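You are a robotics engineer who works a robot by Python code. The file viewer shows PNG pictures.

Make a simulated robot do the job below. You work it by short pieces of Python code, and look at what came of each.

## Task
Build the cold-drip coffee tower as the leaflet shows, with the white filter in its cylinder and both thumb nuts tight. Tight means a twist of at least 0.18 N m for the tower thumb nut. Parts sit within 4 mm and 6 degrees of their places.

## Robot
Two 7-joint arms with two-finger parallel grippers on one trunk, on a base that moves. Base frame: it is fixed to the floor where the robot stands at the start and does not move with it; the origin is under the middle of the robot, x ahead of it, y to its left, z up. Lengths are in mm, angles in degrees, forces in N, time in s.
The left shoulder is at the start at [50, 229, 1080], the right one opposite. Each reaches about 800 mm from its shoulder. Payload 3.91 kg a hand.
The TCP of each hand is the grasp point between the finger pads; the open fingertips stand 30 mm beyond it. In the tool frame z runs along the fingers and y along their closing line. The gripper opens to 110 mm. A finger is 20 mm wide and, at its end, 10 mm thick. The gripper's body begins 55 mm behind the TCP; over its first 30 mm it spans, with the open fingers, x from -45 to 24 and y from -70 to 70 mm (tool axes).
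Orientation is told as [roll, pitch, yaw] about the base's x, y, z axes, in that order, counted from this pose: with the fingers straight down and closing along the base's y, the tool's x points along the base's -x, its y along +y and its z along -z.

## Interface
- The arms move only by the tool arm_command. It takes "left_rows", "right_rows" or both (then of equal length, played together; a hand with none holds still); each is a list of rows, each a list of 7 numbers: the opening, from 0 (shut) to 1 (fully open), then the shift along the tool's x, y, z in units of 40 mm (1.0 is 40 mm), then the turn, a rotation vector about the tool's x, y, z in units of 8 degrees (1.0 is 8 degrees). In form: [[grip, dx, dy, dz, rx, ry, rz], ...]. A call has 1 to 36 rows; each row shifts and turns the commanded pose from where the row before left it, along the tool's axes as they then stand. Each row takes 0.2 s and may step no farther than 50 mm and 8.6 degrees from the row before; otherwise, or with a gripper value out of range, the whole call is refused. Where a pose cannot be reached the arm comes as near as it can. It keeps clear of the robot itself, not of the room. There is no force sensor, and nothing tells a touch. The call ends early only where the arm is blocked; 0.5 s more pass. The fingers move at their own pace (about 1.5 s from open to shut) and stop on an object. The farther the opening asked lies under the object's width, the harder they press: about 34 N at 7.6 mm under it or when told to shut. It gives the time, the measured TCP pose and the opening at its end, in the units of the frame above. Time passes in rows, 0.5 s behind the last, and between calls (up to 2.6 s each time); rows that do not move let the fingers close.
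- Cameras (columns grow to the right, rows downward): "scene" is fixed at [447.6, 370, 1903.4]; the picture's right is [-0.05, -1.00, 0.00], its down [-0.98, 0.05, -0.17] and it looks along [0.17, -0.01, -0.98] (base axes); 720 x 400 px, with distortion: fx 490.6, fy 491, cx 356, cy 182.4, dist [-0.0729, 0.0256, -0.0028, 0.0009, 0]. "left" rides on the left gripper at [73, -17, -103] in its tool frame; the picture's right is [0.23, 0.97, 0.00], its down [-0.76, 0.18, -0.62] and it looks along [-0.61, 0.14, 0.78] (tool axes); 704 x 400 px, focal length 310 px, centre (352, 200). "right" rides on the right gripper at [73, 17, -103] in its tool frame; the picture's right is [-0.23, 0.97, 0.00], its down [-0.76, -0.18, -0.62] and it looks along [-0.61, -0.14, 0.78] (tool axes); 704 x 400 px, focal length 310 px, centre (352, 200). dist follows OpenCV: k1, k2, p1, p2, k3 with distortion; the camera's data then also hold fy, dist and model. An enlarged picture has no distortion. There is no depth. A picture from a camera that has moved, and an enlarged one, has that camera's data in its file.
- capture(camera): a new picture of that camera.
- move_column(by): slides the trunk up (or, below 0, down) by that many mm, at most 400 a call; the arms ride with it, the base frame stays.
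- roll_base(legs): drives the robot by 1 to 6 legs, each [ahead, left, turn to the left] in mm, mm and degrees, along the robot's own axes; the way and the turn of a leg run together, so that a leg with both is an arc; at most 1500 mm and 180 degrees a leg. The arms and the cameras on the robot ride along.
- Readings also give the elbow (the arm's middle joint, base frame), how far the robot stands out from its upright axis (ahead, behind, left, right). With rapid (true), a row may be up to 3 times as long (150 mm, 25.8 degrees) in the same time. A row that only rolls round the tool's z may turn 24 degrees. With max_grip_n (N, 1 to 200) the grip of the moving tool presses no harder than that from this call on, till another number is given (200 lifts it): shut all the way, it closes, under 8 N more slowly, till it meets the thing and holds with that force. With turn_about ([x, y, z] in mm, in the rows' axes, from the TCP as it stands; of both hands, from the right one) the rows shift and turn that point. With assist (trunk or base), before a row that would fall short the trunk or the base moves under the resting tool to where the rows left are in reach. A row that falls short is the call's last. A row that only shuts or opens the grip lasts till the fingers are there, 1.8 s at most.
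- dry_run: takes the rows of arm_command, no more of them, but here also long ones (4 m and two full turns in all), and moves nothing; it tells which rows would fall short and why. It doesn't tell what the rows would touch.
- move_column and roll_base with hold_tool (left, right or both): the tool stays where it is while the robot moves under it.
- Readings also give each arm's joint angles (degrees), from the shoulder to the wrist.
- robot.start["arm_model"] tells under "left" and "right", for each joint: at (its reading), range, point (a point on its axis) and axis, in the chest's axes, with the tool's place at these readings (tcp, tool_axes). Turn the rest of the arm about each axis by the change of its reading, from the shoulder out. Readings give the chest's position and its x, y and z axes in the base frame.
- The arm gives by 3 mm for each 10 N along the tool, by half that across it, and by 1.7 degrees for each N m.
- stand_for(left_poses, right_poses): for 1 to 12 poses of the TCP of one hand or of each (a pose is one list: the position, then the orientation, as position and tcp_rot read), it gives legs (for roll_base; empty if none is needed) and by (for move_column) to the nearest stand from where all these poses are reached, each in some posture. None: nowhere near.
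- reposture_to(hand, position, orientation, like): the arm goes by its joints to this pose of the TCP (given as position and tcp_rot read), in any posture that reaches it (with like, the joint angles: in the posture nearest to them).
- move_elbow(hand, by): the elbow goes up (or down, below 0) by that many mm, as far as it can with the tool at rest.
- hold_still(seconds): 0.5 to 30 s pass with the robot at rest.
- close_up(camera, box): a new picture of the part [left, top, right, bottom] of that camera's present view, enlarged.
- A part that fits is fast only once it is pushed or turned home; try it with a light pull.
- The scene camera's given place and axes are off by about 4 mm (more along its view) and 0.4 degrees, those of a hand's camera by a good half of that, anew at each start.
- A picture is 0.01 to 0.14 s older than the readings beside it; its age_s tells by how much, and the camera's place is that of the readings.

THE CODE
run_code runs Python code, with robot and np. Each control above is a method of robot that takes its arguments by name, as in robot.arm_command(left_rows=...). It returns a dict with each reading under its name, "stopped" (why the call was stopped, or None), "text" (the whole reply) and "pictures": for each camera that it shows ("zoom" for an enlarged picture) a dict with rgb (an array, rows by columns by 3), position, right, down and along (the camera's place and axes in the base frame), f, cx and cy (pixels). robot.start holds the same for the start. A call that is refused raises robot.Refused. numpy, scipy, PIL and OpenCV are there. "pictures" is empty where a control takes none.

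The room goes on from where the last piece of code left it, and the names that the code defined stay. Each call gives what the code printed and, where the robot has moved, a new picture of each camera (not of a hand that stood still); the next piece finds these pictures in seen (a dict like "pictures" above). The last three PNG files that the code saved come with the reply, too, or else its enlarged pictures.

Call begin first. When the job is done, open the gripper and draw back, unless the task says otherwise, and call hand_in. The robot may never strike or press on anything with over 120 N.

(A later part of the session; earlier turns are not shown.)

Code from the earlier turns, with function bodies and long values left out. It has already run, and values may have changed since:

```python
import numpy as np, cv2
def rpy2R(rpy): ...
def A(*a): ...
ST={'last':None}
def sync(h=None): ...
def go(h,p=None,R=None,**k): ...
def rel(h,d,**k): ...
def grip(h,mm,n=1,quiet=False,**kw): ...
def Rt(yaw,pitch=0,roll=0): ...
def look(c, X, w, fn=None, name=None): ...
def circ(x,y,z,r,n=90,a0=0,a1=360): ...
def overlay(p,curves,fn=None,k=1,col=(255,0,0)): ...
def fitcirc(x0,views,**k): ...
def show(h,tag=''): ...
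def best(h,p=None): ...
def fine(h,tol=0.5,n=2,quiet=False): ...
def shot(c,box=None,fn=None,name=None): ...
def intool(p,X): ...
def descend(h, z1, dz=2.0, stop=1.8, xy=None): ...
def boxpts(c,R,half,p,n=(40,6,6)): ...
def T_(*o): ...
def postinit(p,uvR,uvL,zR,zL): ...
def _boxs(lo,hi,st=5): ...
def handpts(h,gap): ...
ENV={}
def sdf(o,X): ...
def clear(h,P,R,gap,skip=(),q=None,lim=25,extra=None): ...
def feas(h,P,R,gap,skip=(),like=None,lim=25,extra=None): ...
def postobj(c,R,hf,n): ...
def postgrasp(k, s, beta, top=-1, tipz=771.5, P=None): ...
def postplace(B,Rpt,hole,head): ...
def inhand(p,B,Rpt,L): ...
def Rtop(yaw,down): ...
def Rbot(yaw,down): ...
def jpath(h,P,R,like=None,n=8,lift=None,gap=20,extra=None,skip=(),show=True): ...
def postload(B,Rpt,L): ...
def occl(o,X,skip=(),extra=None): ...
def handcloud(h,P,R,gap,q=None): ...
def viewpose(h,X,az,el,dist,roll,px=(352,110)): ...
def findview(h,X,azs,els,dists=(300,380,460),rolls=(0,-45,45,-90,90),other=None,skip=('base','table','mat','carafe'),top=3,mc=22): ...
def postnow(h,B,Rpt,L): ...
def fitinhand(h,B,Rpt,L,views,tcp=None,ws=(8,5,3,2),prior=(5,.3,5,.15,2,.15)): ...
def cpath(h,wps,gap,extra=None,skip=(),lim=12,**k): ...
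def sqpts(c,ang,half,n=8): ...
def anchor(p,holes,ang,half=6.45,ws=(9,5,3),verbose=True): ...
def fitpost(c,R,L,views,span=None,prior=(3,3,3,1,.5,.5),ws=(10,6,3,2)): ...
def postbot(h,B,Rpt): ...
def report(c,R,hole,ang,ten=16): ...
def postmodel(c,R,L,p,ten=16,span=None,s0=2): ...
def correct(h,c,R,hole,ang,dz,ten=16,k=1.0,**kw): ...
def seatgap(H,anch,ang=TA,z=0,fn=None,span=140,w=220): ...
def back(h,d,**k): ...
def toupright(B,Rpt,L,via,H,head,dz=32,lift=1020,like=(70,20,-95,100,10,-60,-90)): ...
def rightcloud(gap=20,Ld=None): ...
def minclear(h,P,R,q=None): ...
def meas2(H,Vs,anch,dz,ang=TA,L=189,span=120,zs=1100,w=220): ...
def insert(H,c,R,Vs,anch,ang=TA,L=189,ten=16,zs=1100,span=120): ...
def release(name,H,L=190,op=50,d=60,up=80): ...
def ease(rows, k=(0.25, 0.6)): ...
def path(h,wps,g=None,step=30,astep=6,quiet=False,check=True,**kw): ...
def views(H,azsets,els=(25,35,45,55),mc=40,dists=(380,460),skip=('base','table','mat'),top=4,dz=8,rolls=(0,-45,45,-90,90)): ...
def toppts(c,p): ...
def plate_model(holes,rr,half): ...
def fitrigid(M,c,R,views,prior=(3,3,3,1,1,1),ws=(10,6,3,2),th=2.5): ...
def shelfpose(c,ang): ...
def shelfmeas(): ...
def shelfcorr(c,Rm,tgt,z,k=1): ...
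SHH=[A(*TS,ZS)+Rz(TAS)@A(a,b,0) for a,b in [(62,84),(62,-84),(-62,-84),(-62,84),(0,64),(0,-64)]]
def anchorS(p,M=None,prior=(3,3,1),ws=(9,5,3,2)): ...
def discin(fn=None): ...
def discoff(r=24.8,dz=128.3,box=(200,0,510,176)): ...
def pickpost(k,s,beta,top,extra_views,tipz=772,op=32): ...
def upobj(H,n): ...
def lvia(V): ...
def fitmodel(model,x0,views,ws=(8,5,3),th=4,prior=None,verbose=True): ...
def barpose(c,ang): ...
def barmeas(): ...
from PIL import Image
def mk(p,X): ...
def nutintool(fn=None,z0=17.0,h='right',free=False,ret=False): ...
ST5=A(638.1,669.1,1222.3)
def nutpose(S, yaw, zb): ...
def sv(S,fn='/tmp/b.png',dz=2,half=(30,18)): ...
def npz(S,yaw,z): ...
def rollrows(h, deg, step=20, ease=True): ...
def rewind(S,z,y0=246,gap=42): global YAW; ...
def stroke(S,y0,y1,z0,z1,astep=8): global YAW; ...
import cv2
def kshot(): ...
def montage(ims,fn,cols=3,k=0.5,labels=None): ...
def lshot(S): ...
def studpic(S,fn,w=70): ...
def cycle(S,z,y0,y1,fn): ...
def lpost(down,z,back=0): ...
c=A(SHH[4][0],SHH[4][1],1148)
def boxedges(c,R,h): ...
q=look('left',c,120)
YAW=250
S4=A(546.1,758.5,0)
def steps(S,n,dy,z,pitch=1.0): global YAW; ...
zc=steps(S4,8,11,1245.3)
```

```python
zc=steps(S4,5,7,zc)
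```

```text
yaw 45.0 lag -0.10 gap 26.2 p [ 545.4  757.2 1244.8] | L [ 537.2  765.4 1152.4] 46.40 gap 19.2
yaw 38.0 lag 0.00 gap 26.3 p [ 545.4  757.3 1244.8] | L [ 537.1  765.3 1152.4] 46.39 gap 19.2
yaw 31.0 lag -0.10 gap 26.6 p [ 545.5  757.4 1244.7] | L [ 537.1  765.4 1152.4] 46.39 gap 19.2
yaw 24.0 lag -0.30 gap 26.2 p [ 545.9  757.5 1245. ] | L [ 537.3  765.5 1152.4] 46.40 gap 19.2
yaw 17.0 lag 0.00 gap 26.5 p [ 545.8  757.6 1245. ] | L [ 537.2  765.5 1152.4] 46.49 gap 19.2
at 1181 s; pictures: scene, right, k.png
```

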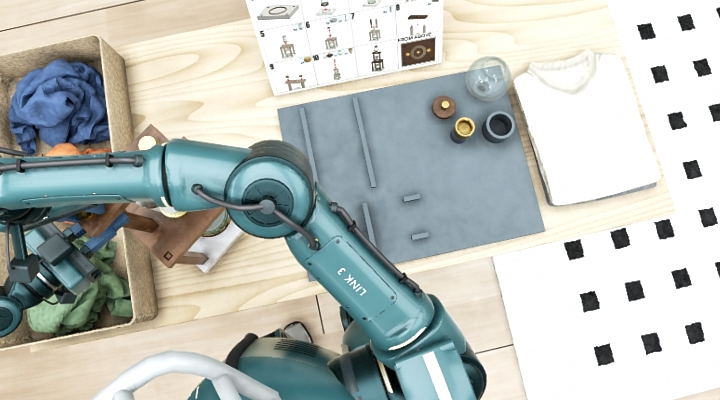

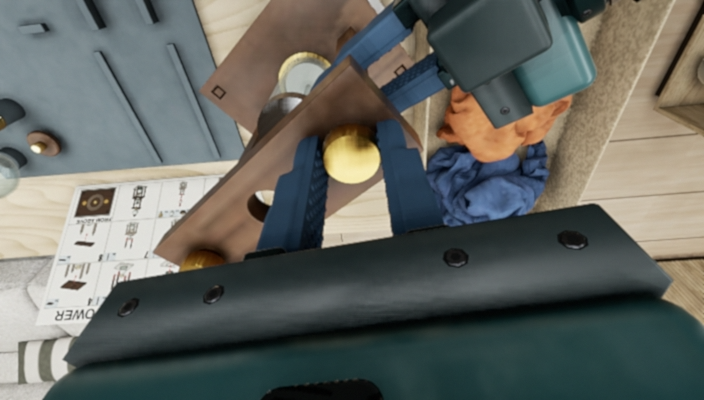

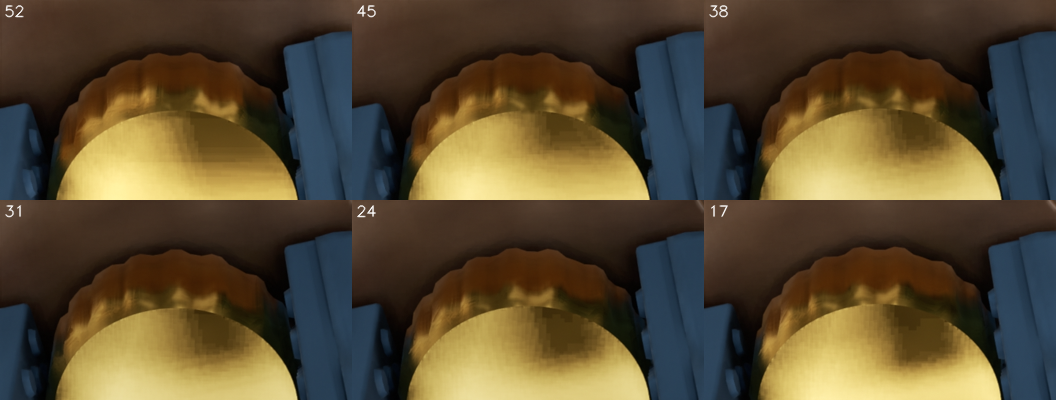

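```python
from scipy.optimize import least_squares
from scipy.spatial.transform import Rotation as Rot
def fullshot(h='right'):
    return shot(h)
def springback(p0,p1,show=None):
    g0=cv2.cvtColor(np.ascontiguousarray(p0['rgb']),cv2.COLOR_RGB2GRAY); g1=cv2.cvtColor(np.ascontiguousarray(p1['rgb']),cv2.COLOR_RGB2GRAY)
    m=np.zeros_like(g0)
    cv2.fillPoly(m,[np.array([[0,0],[704,0],[704,270],[610,190],[470,205],[440,100],[270,120],[220,250],[105,270],[50,370],[0,370]])],255)
    pts=cv2.goodFeaturesToTrack(g0,600,0.01,6,mask=m)
    q,st,err=cv2.calcOpticalFlowPyrLK(g0,g1,pts,None,winSize=(15,15),maxLevel=2)
    a=pts[st[:,0]==1,0]; b=q[st[:,0]==1,0]
    B=np.stack([p0['right'],p0['down'],p0['along']],1); C=np.array(p0['position'])
    d=np.c_[(a[:,0]-p0['cx'])/p0['f'],(a[:,1]-p0['cy'])/p0['f'],np.ones(len(a))]@B.T
    ok=d[:,2]<-0.25
    X=C+d*((768-C[2])/np.where(ok,d[:,2],-1))[:,None]
    # keep points that land on table/mat/leaflet side
    ok&=(X[:,1]<560)&(X[:,0]>560)&(X[:,0]<1000)&(X[:,1]>-300)
    far=(d[:,2]<-0.1)&~ok
    X=X[ok]; bb=b[ok]; aa=a[ok]
    def res(x):
        Bn=Rot.from_rotvec(np.radians(x[:3])).as_matrix()@B; Y=(X-(C+x[3:]))@Bn
        return np.r_[(np.c_[Y[:,0]/Y[:,2]*p0['f']+p0['cx'],Y[:,1]/Y[:,2]*p0['f']+p0['cy']]-bb).ravel()/0.1, x[3:]/1.0]
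    s=least_squares(res,np.zeros(6),loss='soft_l1')
    if show:
        im=np.ascontiguousarray(p0['rgb']).copy()
        for u,v in zip(a,b): cv2.line(im,tuple(int(t) for t in u),tuple(int(t) for t in u+(v-u)*8),(255,0,0),1); cv2.circle(im,tuple(int(t) for t in u),1,(255,255,0),-1)
        Image.fromarray(cv2.resize(im,None,fx=1.5,fy=1.5)).save(show)
    return np.round(s.x,2),len(X)
p0=fullshot(); r0=ST['last']
grip('right',40)
p1=fullshot(); r1=ST['last']
print(springback(p0,p1,'/tmp/a.png'))
print(r0['right_joint angles'],r1['right_joint angles'])
```

```text
right t 1181.2 p [ 545.8  757.6 1245.1] rpy [-0.1, -0.3, 17.0] gap 40.1 err [-0.3  -0.9   0.14] [-0.01 -0.32 -0.  ]  
(array([-0.01,  0.02, -0.09,  0.07,  0.32,  0.2 ]), 65)
[118.2, -16.8, -95.1, 57.3, 119.5, -93.6, 74.4] [118.2, -16.8, -95.1, 57.3, 119.5, -93.6, 74.4]
at 1181 s; pictures: scene, right, a.png
```

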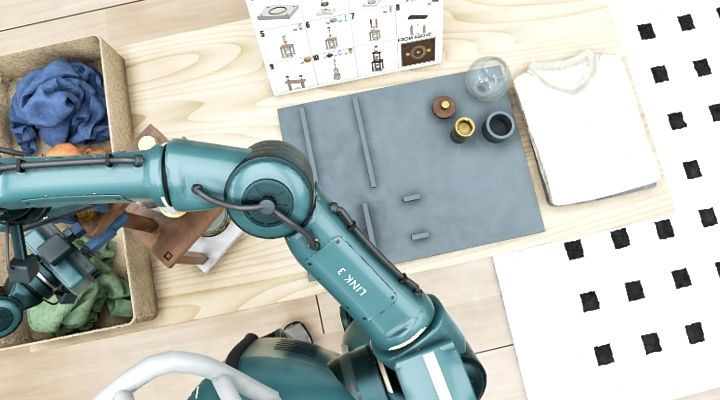

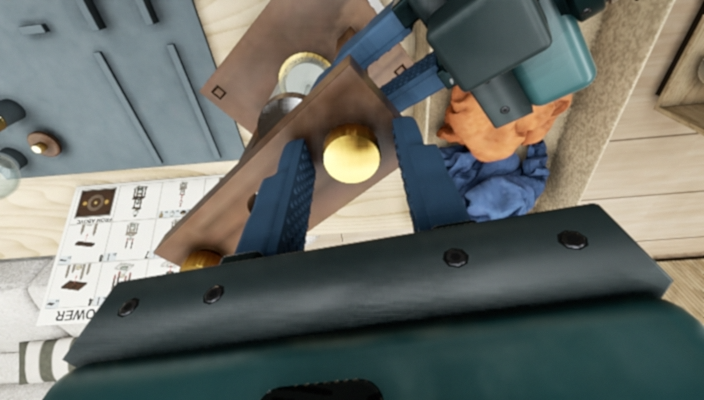

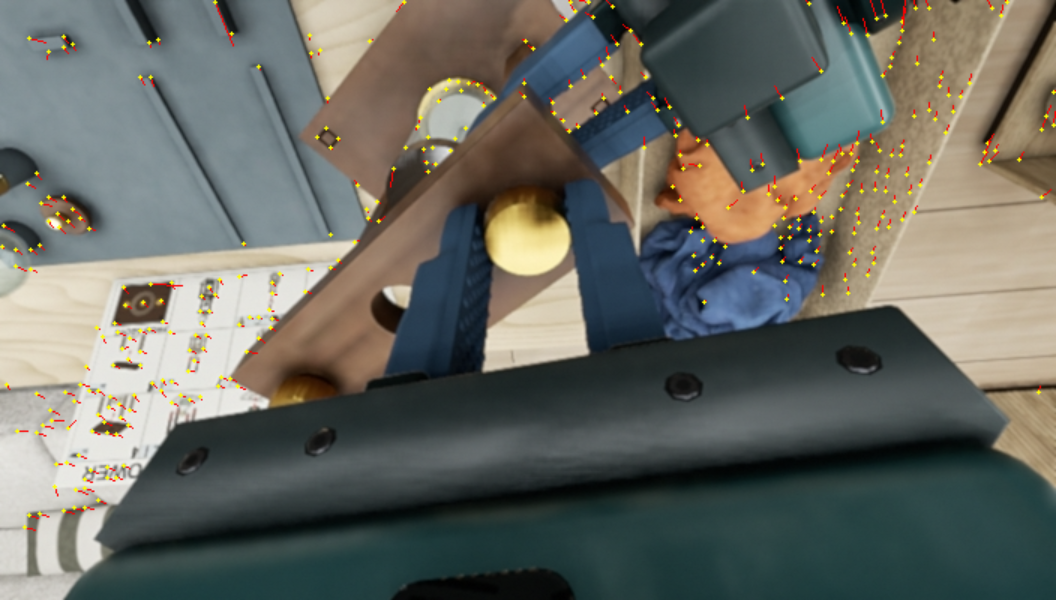

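```python
rewind(S4,1245.2,y0=90)
print(nutintool(free=True))
grip('right',0,n=4,max_grip_n=24)
zc=steps(S4,8,6,1245.0)
```

```text
right t 1184.0 p [ 547.1  757.6 1246. ] rpy [-0.3, -0.3, 90.0] gap 42.2 err [ 1.  -0.9  0.8] [ 0.3 -0.3 -0. ]  
[ 546.08  757.76 1229.3    12.48] n [87] med 0.24 inl 0.98
(array([ 0.79,  0.41, 16.73]), np.float64(12.480341133732628))
right t 1185.6 p [ 546.9  757.4 1246.1] rpy [-0.2, -0.4, 89.6] gap 26.1 err [ 0.8 -1.1  0.9] [ 0.4 -0.2 -0.4]  
yaw 84.0 lag 0.20 gap 26.0 p [ 546.8  757.4 1246.1] | L [ 537.1  765.3 1152.3] 46.19 gap 19.2
yaw 78.0 lag -0.10 gap 26.2 p [ 546.7  757.4 1246.1] | L [ 537.   765.3 1152.3] 46.29 gap 19.2
yaw 72.0 lag 0.30 gap 26.2 p [ 544.8  757.8 1246.1] | L [ 537.   765.  1152.4] 46.18 gap 19.2
yaw 66.0 lag 0.30 gap 25.7 p [ 544.8  758.  1246.1] | L [ 537.   765.2 1152.3] 46.28 gap 19.2
yaw 60.0 lag -0.10 gap 25.7 p [ 544.8  757.9 1246. ] | L [ 537.   765.2 1152.3] 46.28 gap 19.2
yaw 54.0 lag 0.00 gap 25.7 p [ 544.9  758.1 1246. ] | L [ 537.   765.3 1152.3] 46.28 gap 19.2
yaw 48.0 lag 0.00 gap 25.7 p [ 546.2  757.8 1245.7] | L [ 537.3  765.7 1152.4] 46.32 gap 19.2
yaw 42.0 lag 0.20 gap 25.6 p [ 546.1  757.6 1245.7] | L [ 537.2  765.5 1152.4] 46.31 gap 19.2
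at 1191 s; pictures: scene, right, k.png
```

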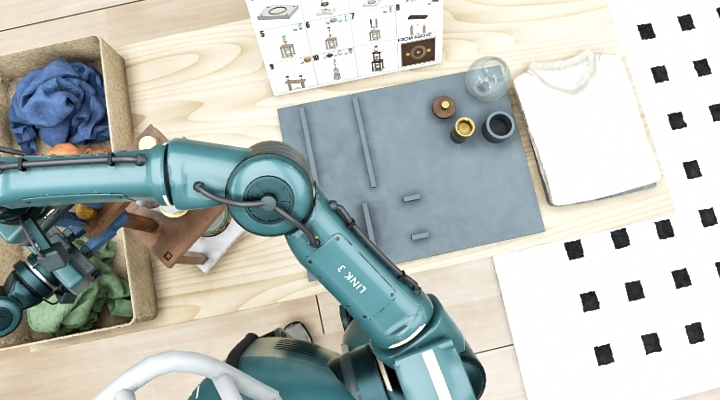

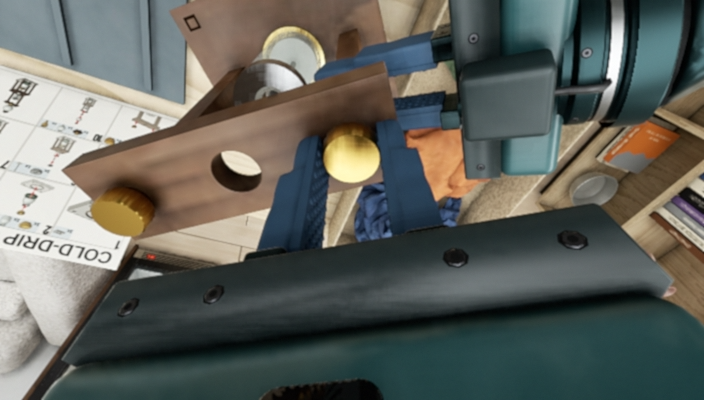

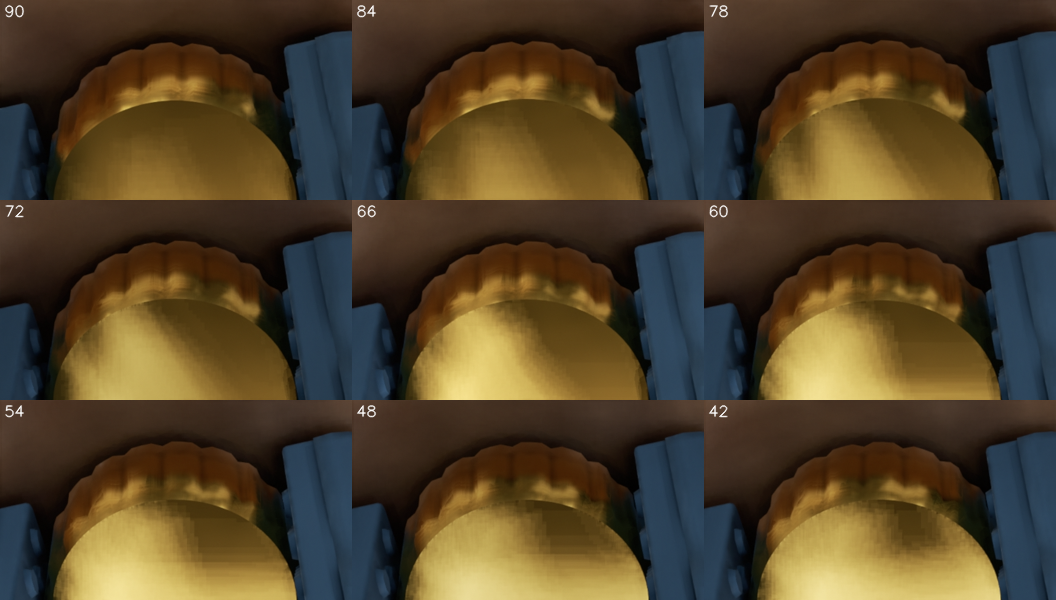

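```python
p0=fullshot(); l0=fullshot('left'); r0=ST['last']
grip('right',40)
p1=fullshot(); l1=fullshot('left'); r1=ST['last']
print(springback(p0,p1,'/tmp/a.png'))
print(r0['right_joint angles'],r1['right_joint angles'])
print(r0['left_joint angles'],r1['left_joint angles'])
def lflow(l0,l1):
    g0=cv2.cvtColor(np.ascontiguousarray(l0['rgb']),cv2.COLOR_RGB2GRAY); g1=cv2.cvtColor(np.ascontiguousarray(l1['rgb']),cv2.COLOR_RGB2GRAY)
    m=np.zeros_like(g0); m[0:200,0:250]=255; m[0:250,460:704]=255
    pts=cv2.goodFeaturesToTrack(g0,300,0.01,6,mask=m)
    q,st,err=cv2.calcOpticalFlowPyrLK(g0,g1,pts,None,winSize=(15,15),maxLevel=2)
    a=pts[st[:,0]==1,0]; b=q[st[:,0]==1,0]
    B=np.stack([l0['right'],l0['down'],l0['along']],1)
    f=lambda a:(lambda d:d/np.linalg.norm(d,axis=1)[:,None])(np.c_[(a[:,0]-l0['cx'])/l0['f'],(a[:,1]-l0['cy'])/l0['f'],np.ones(len(a))]@B.T)
    da,db=f(a),f(b)
    s=least_squares(lambda x:((Rot.from_rotvec(np.radians(x)).apply(db)-da).ravel()*310/0.1),np.zeros(3),loss='soft_l1')
    return np.round(s.x,3)
print(lflow(l0,l1))
```

```text
right t 1192.1 p [ 546.2  757.6 1245.8] rpy [-0.1, -0.1, 41.6] gap 39.9 err [ 0.1  -0.9   0.93] [-0.01 -0.14 -0.4 ]  
(array([-0.  ,  0.04, -0.67, -0.48,  1.19,  0.74]), 50)
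[116.9, -16.9, -92.8, 56.6, 117.3, -95.3, 49.5] [117.0, -16.9, -92.8, 56.6, 117.3, -95.3, 50.1]
[71.3, 83.9, -81.6, 131.2, 124.6, -19.1, -45.9] [71.5, 84.0, -81.7, 131.3, 123.9, -18.8, -45.2]
[ 0.06 -0.04  0.21]
at 1192 s; pictures: scene, right, a.png
```

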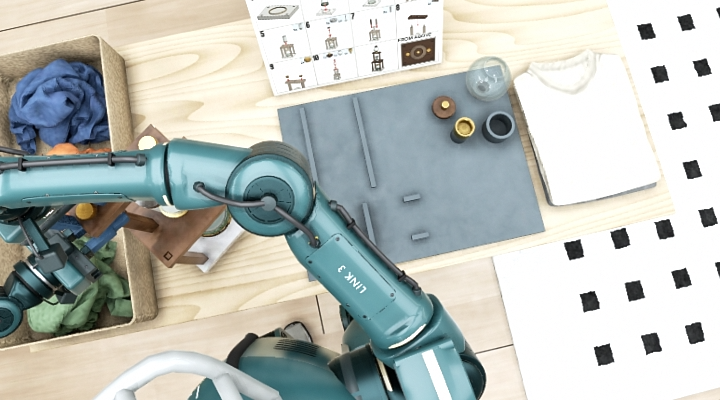

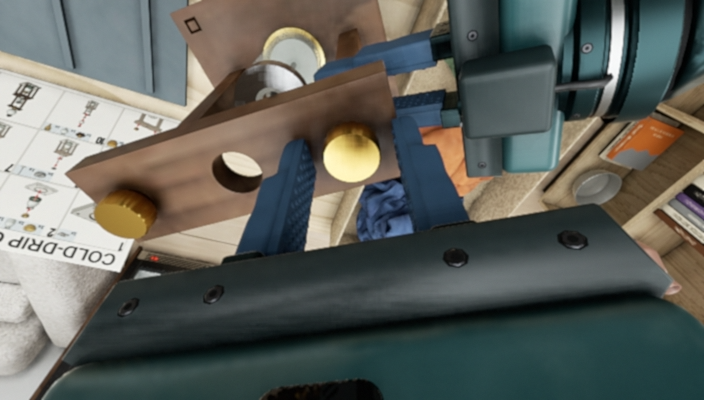

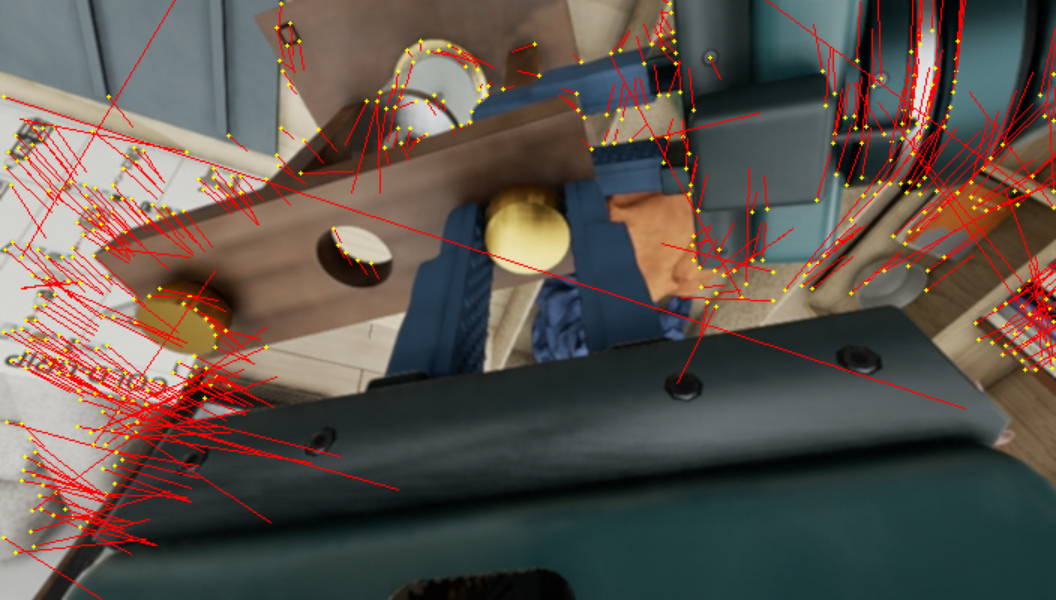

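```python
rel('right',(0,0,40),step=12)
cpath('right',[(A(ST5[0],ST5[1],1285),Rt(100,0,0))],42,step=20)
YAW=100
S5=A(638.1,669.2,0)
go('right',A(S5[0],S5[1],1262),Rt(YAW,0,0),step=10); fine('right')
p=look('right',A(S5[0],S5[1],1230),60)
f=fitcirc([S5[0],S5[1],1229.8,12.48],[p],prior=(3,3,3,0.02)); print(f,intool(p,A(*f[:3])))
overlay(p,[circ(*f)],fn='/tmp/a.png')
```

```text
right t 1193.4 p [ 546.1  757.8 1284.7] rpy [-0.1, -0.1, 41.6] gap 39.9 err [ 0.   -0.7  -0.17] [-0.01 -0.14 -0.4 ]  
clear [(24.4, 'nutL', 'finger'), (24.5, 'nutR', 'finger'), (29.2, 'ULt', 'finger'), (29.3, 'URt', 'finger')]
right t 1196.3 p [ 635.9  668.  1286.2] rpy [0.0, 0.0, 99.5] gap 39.9 err [-2.2 -1.1  1.2] [ 0.   0.  -0.5]  
right t 1197.2 p [ 635.8  668.2 1262.3] rpy [-0.1, 0.1, 99.4] gap 39.9 err [-2.3 -1.   0.3] [-0.08 -0.12 -0.6 ]  
fine right [ 637.94  668.96 1262.01] [-0.05  0.1  99.92] err [-0.16 -0.24  0.01] [-0.09 -0.06 -0.08]
[ 637.43  668.51 1229.08   12.48] n [89] med 0.14 inl 0.99
[ 637.43  668.51 1229.08   12.48] [ 0.3   0.61 32.93]
at 1198 s; pictures: scene, right, a.png
```

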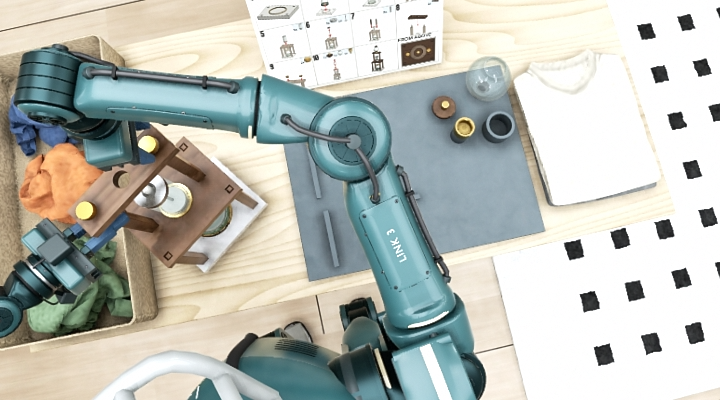

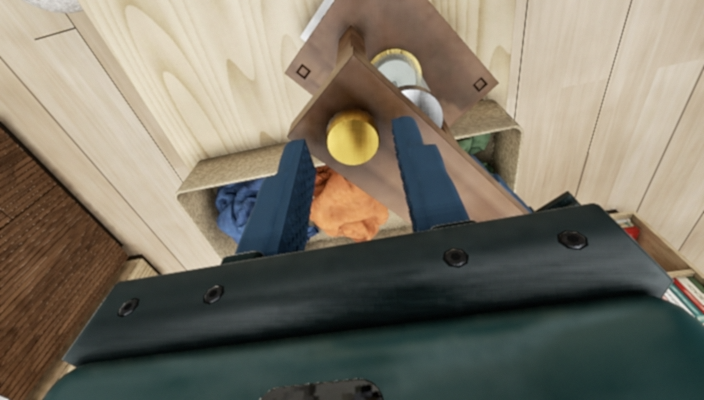

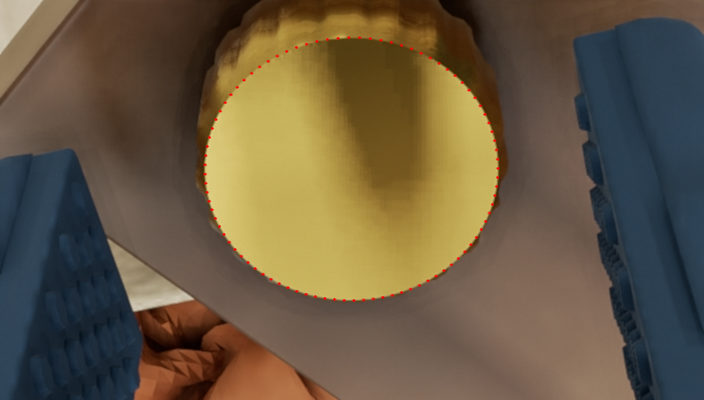

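```python
S5=A(637.6,668.7,0)
go('right',A(S5[0],S5[1],1245.6),Rt(YAW,0,0),step=8)
print(nutintool(free=True))
grip('right',0,n=4,max_grip_n=12)
zc=steps(S5,5,7,1245.3)
```

```text
right t 1199.4 p [ 636.6  666.8 1246.2] rpy [0.0, 0.2, 100.0] gap 39.9 err [-1.  -1.9  0.6] [-0.2  -0.03 -0.  ]  
[ 637.2   666.31 1231.04   12.48] n [28] med 1.37 inl 0.43
(array([ 1.01,  0.28, 15.01]), np.float64(12.481110398181317))
right t 1201.4 p [ 636.5  667.  1246.4] rpy [-0.1, -0.3, 100.5] gap 26.5 err [-1.1 -1.7  0.8] [ 0.31 -0.05  0.5 ]  
yaw 93.0 lag 0.50 gap 26.8 p [ 638.2  668.2 1244.6] | L [ 537.3  765.4 1152.4] 46.51 gap 19.2
yaw 86.0 lag 0.20 gap 26.4 p [ 638.1  668.2 1244.1] | L [ 537.3  765.3 1152.4] 46.50 gap 19.2
yaw 79.0 lag 0.20 gap 26.0 p [ 639.5  668.6 1243.8] | L [ 537.4  765.4 1152.4] 46.41 gap 19.2
yaw 72.0 lag 0.20 gap 26.1 p [ 639.3  668.8 1243.8] | L [ 537.2  765.4 1152.4] 46.41 gap 19.2
yaw 65.0 lag 0.50 gap 26.1 p [ 639.1  668.8 1243.8] | L [ 537.2  765.4 1152.4] 46.50 gap 19.2
at 1206 s; pictures: scene, right, k.png
```

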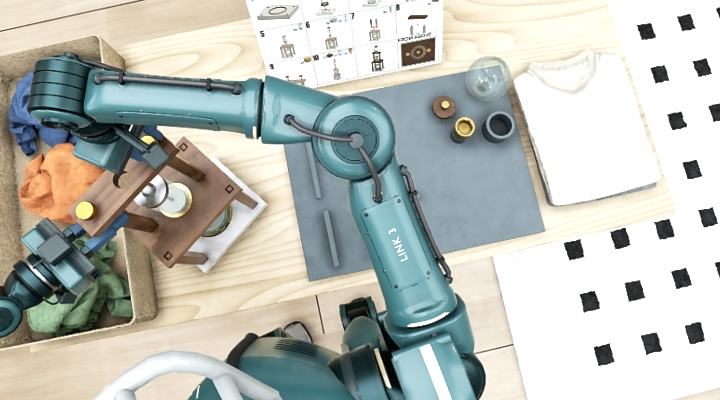

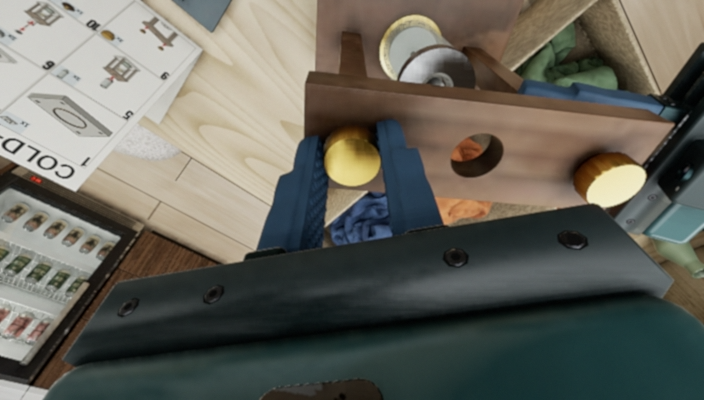

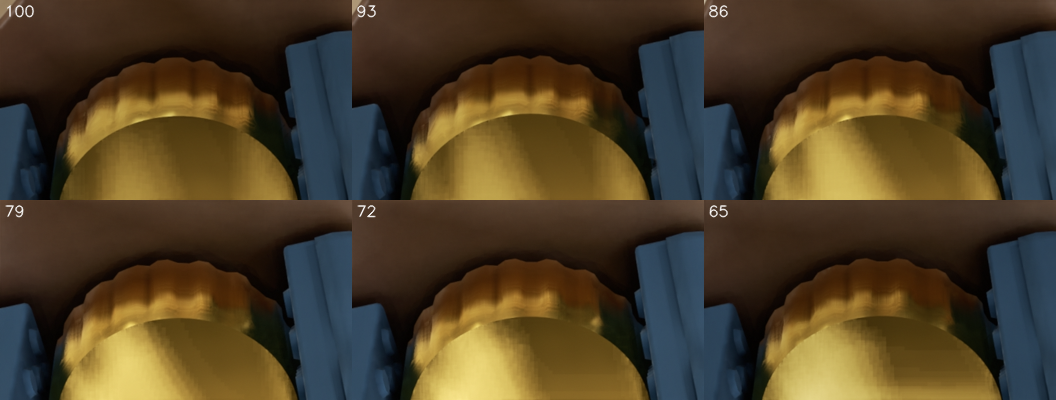

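```python
grip('right',0,n=3,max_grip_n=24)
zc=steps(S5,5,7,1245.3)
p0=fullshot(); l0=fullshot('left'); r0=ST['last']
grip('right',40)
p1=fullshot(); l1=fullshot('left'); r1=ST['last']
print(springback(p0,p1), lflow(l0,l1))
print(r0['right_joint angles'],r1['right_joint angles'])
```

```text
right t 1206.5 p [ 639.1  668.8 1243.8] rpy [0.2, -0.3, 65.5] gap 25.6 err [ 1.5  0.1 -1.4] [0.36 0.06 0.5 ]  
yaw 58.0 lag 0.90 gap 25.6 p [ 639.5  669.1 1243.8] | L [ 537.5  765.5 1152.4] 46.42 gap 19.2
yaw 51.0 lag 0.40 gap 25.6 p [ 637.8  668.9 1244. ] | L [ 537.2  765.4 1152.3] 46.69 gap 19.2
yaw 44.0 lag 0.50 gap 25.6 p [ 637.6  668.6 1244. ] | L [ 537.1  765.2 1152.4] 46.59 gap 19.2
yaw 37.0 lag 0.90 gap 25.6 p [ 637.5  668.7 1244. ] | L [ 537.1  765.3 1152.4] 46.59 gap 19.2
yaw 30.0 lag 0.90 gap 25.6 p [ 636.9  666.7 1243.9] | L [ 537.   765.2 1152.4] 46.57 gap 19.2
right t 1210.8 p [ 637.1  668.  1244.3] rpy [-0.1, 0.0, 30.2] gap 40.1 err [-0.5 -0.7 -0.9] [-0.09 -0.05  0.2 ]  
(array([-0.69,  1.04, -1.36, 16.33, 10.63,  0.55]), 62) [ 0.04 -0.04  0.08]
[114.6, 1.5, -94.5, 67.8, 114.2, -95.8, 53.2] [114.6, 1.5, -94.6, 67.6, 114.2, -95.8, 53.7]
at 1211 s; pictures: scene, right, k.png
```

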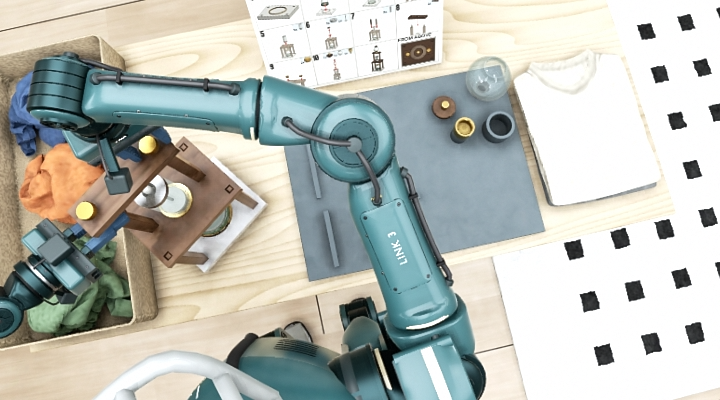

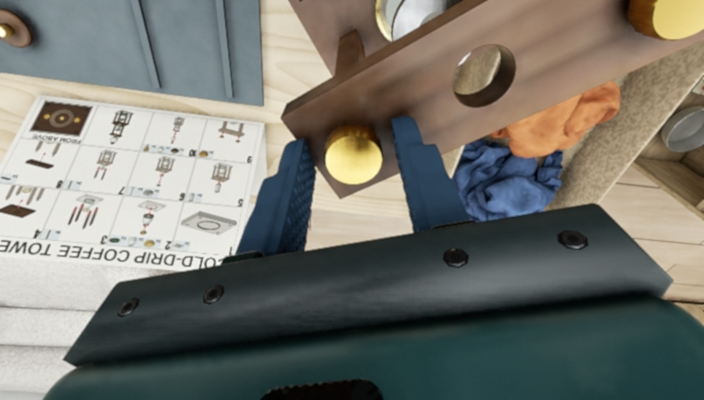

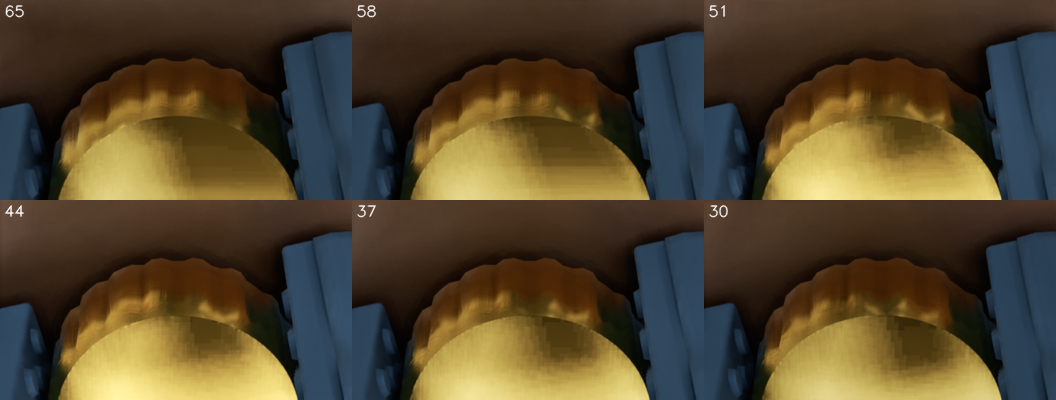

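```python
go('right',A(S5[0],S5[1]+0.3,1249.5),Rt(YAW,0,0),step=5)
grip('right',0,n=4,max_grip_n=12)
def knutv():
    im=kshot().astype(float)
    col=im[:,340:364].mean(1); g=col[:,0]+col[:,1]
    d=np.convolve(np.diff(g),np.ones(3)/3,'same'); i=150+np.argmax(d[150:330])
    return i
v0=knutv(); b0=best('right')[0][2]; z=1249.5
print('start',b0,v0)
for k in range(9):
    z-=1; go('right',A(S5[0],S5[1]+0.3,z),Rt(YAW,0,0),quiet=True)
    v=knutv(); b=ST['last']['right_position'][2]
    print(z,b,'lag',round(b-z-(b0-1249.5),2),'slip mm',round((v-v0)/(704/80*310/140*0.52),2))
    if (v-v0)/(704/80*310/140*0.52)>1.2: break
grip('right',40)
```

```text
right t 1211.3 p [ 636.7  669.7 1248.9] rpy [-0.1, 0.0, 30.2] gap 40.1 err [-0.9  0.7 -0.6] [-0.09 -0.05  0.2 ]  
right t 1213.3 p [ 638.2  669.  1248.7] rpy [-0.1, 0.0, 30.2] gap 25.8 err [ 0.6  0.  -0.8] [-0.09 -0.05  0.2 ]  
start 1249.0001350281448 175
1248.5 1248.7 lag 0.7 slip mm 0.0
1247.5 1248.7 lag 1.7 slip mm 0.0
1246.5 1248.7 lag 2.7 slip mm 0.0
1245.5 1248.7 lag 3.7 slip mm 0.1
1244.5 1248.4 lag 4.4 slip mm 0.39
1243.5 1249.9 lag 6.9 slip mm 0.89
1242.5 1247.3 lag 5.3 slip mm 1.78
right t 1216.8 p [ 639.   668.2 1242.3] rpy [0.1, -0.3, 30.3] gap 40.3 err [ 1.4 -0.8 -0.2] [ 0.24 -0.21  0.3 ]
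at 1217 s; pictures: scene, 2380_zoom.png, 2383_zoom.png, 2386_zoom.png
```

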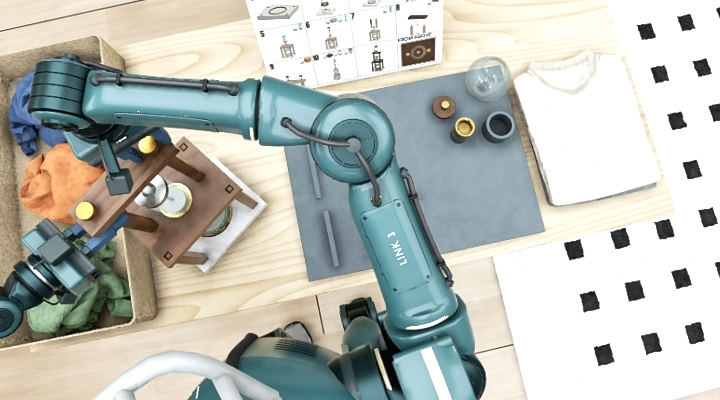

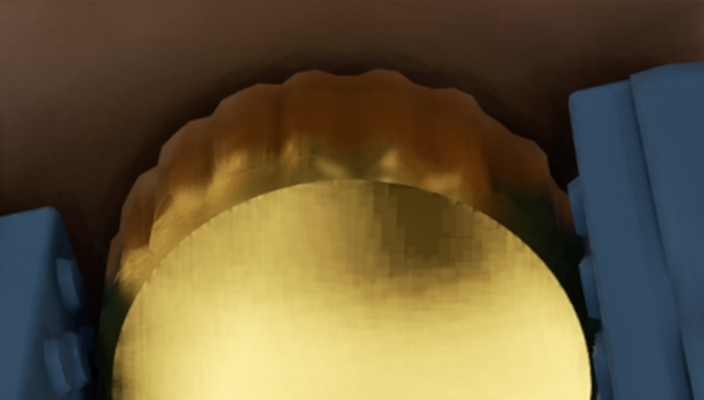

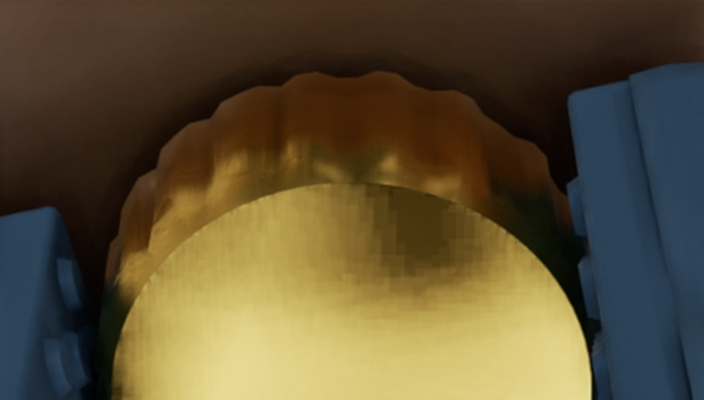

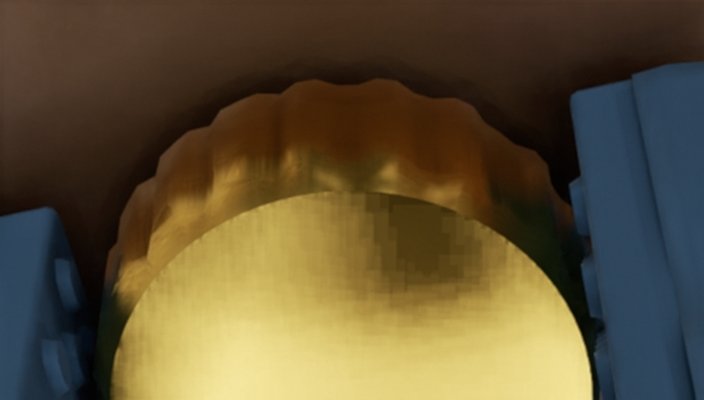

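```python
go('right',A(S5[0],S5[1]+0.3,1246),Rt(YAW,0,0),step=5)
grip('right',0,n=4,max_grip_n=12)
zc=steps(S5+A(0,0.3,0),5,5,1246)
grip('right',42)
```

```text
right t 1217.4 p [ 637.9  669.  1246.9] rpy [0.1, -0.4, 30.2] gap 40.3 err [0.3 0.  0.9] [ 0.29 -0.3   0.2 ]  
right t 1219.4 p [ 637.5  668.8 1245.1] rpy [0.1, -0.4, 30.2] gap 25.9 err [-0.1 -0.2 -0.9] [ 0.29 -0.3   0.2 ]  
yaw 25.0 lag 0.80 gap 26.6 p [ 637.6  668.7 1245.1] | L [ 537.5  766.  1152.1] 46.36 gap 19.2
yaw 20.0 lag 0.30 gap 26.1 p [ 637.8  668.7 1245.2] | L [ 537.6  766.1 1152.1] 46.46 gap 19.2
yaw 15.0 lag 0.60 gap 26.1 p [ 637.9  669.  1246.6] | L [ 537.6  766.2 1152.1] 46.66 gap 19.2
yaw 10.0 lag 0.70 gap 26.4 p [ 638.4  668.6 1246.9] | L [ 537.4  766.1 1152.1] 46.55 gap 19.2
yaw 5.0 lag 0.70 gap 26.7 p [ 638.6  669.  1246.7] | L [ 537.5  766.4 1152.1] 46.86 gap 19.2
right t 1224.6 p [ 638.4  668.8 1246.7] rpy [0.4, -0.3, 5.1] gap 41.8 err [ 0.8  -0.2   0.77] [ 0.42 -0.26  0.1 ]
at 1225 s; pictures: scene, right, k.png
```

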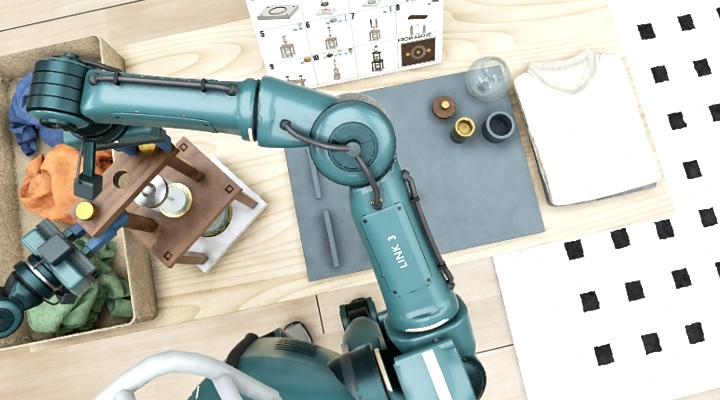

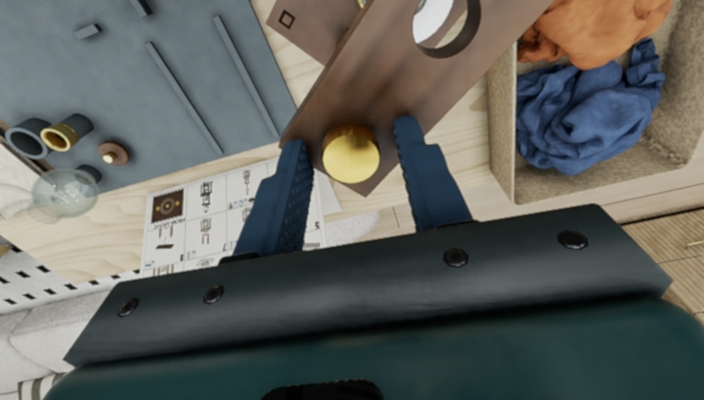

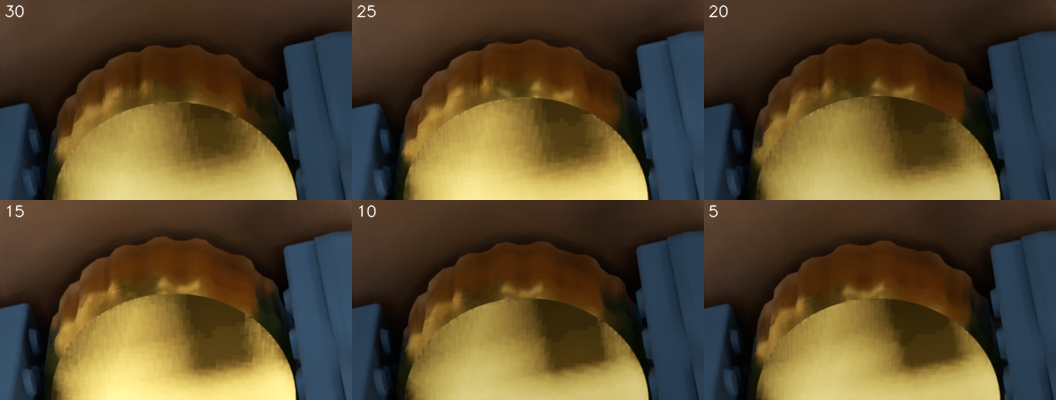

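```python
rel('right',(0,0,40),step=12)
cpath('right',[(A(S4[0],S4[1],1286),Rt(75,0,0))],42,step=20)
YAW=75
go('right',A(S4[0],S4[1],1262),Rt(YAW,0,0),step=10); fine('right')
p=look('right',A(S4[0],S4[1],1230),60)
f=fitcirc([S4[0],S4[1],1229.5,12.48],[p],prior=(3,3,3,0.02)); print(f,intool(p,A(*f[:3])))
assert np.linalg.norm(f[:2]-S4[:2])<2.5
S4=A(f[0],f[1],0)
go('right',A(S4[0],S4[1],1246),Rt(YAW,0,0),step=8)
grip('right',0,n=4,max_grip_n=12)
zc=steps(S4,5,5,1246)
grip('right',42)
```

```text
right t 1225.9 p [ 636.9  667.9 1286.4] rpy [0.4, -0.3, 5.1] gap 41.8 err [-0.7  -1.1   0.47] [ 0.42 -0.26  0.1 ]  
clear [(25.4, 'nutR', 'finger'), (25.5, 'nutL', 'finger')]
right t 1228.9 p [ 544.2  757.5 1284.9] rpy [0.1, 0.0, 75.2] gap 41.8 err [-1.9 -1.  -1.1] [0.03 0.1  0.2 ]  
right t 1229.9 p [ 546.5  758.5 1260.4] rpy [0.1, -0.1, 75.0] gap 41.8 err [ 0.4  0.  -1.6] [0.12 0.07 0.  ]  
fine right [ 545.67  758.2  1261.79] [ 0.09 -0.11 75.05] err [-0.43 -0.3  -0.21] [0.13 0.06 0.05]
[ 545.69  757.69 1229.28   12.48] n [87] med 0.2 inl 0.99
[ 545.69  757.69 1229.28   12.48] [ 0.55 -0.2  32.51]
right t 1232.5 p [ 544.4  755.9 1247.5] rpy [0.1, -0.1, 75.0] gap 41.8 err [-1.29 -1.79  1.5 ] [0.12 0.07 0.  ]  
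right t 1234.7 p [ 544.7  755.6 1247.5] rpy [-0.5, -0.2, 75.3] gap 26.2 err [-0.99 -2.09  1.5 ] [ 0.07 -0.53  0.3 ]  
yaw 70.0 lag 0.70 gap 26.3 p [ 544.6  756.  1247.6] | L [ 537.   765.7 1152.1] 46.61 gap 19.2
yaw 65.0 lag 0.70 gap 26.2 p [ 544.6  756.2 1247.6] | L [ 536.9  765.5 1152.1] 46.30 gap 19.2
yaw 60.0 lag 0.60 gap 26.3 p [ 544.5  756.7 1246.3] | L [ 537.3  765.8 1152.1] 46.52 gap 19.2
yaw 55.0 lag 0.30 gap 26.3 p [ 544.4  756.5 1246.2] | L [ 537.4  765.9 1152.1] 46.44 gap 19.2
yaw 50.0 lag 0.50 gap 26.2 p [ 544.  756. 1246.] | L [ 537.3  765.9 1152.1] 46.54 gap 19.2
right t 1238.8 p [ 543.9  756.1 1246. ] rpy [-0.2, -0.2, 50.3] gap 41.5 err [-1.79 -1.59  0.07] [ 0.03 -0.28  0.3 ]
at 1239 s; pictures: scene, right, k.png
```

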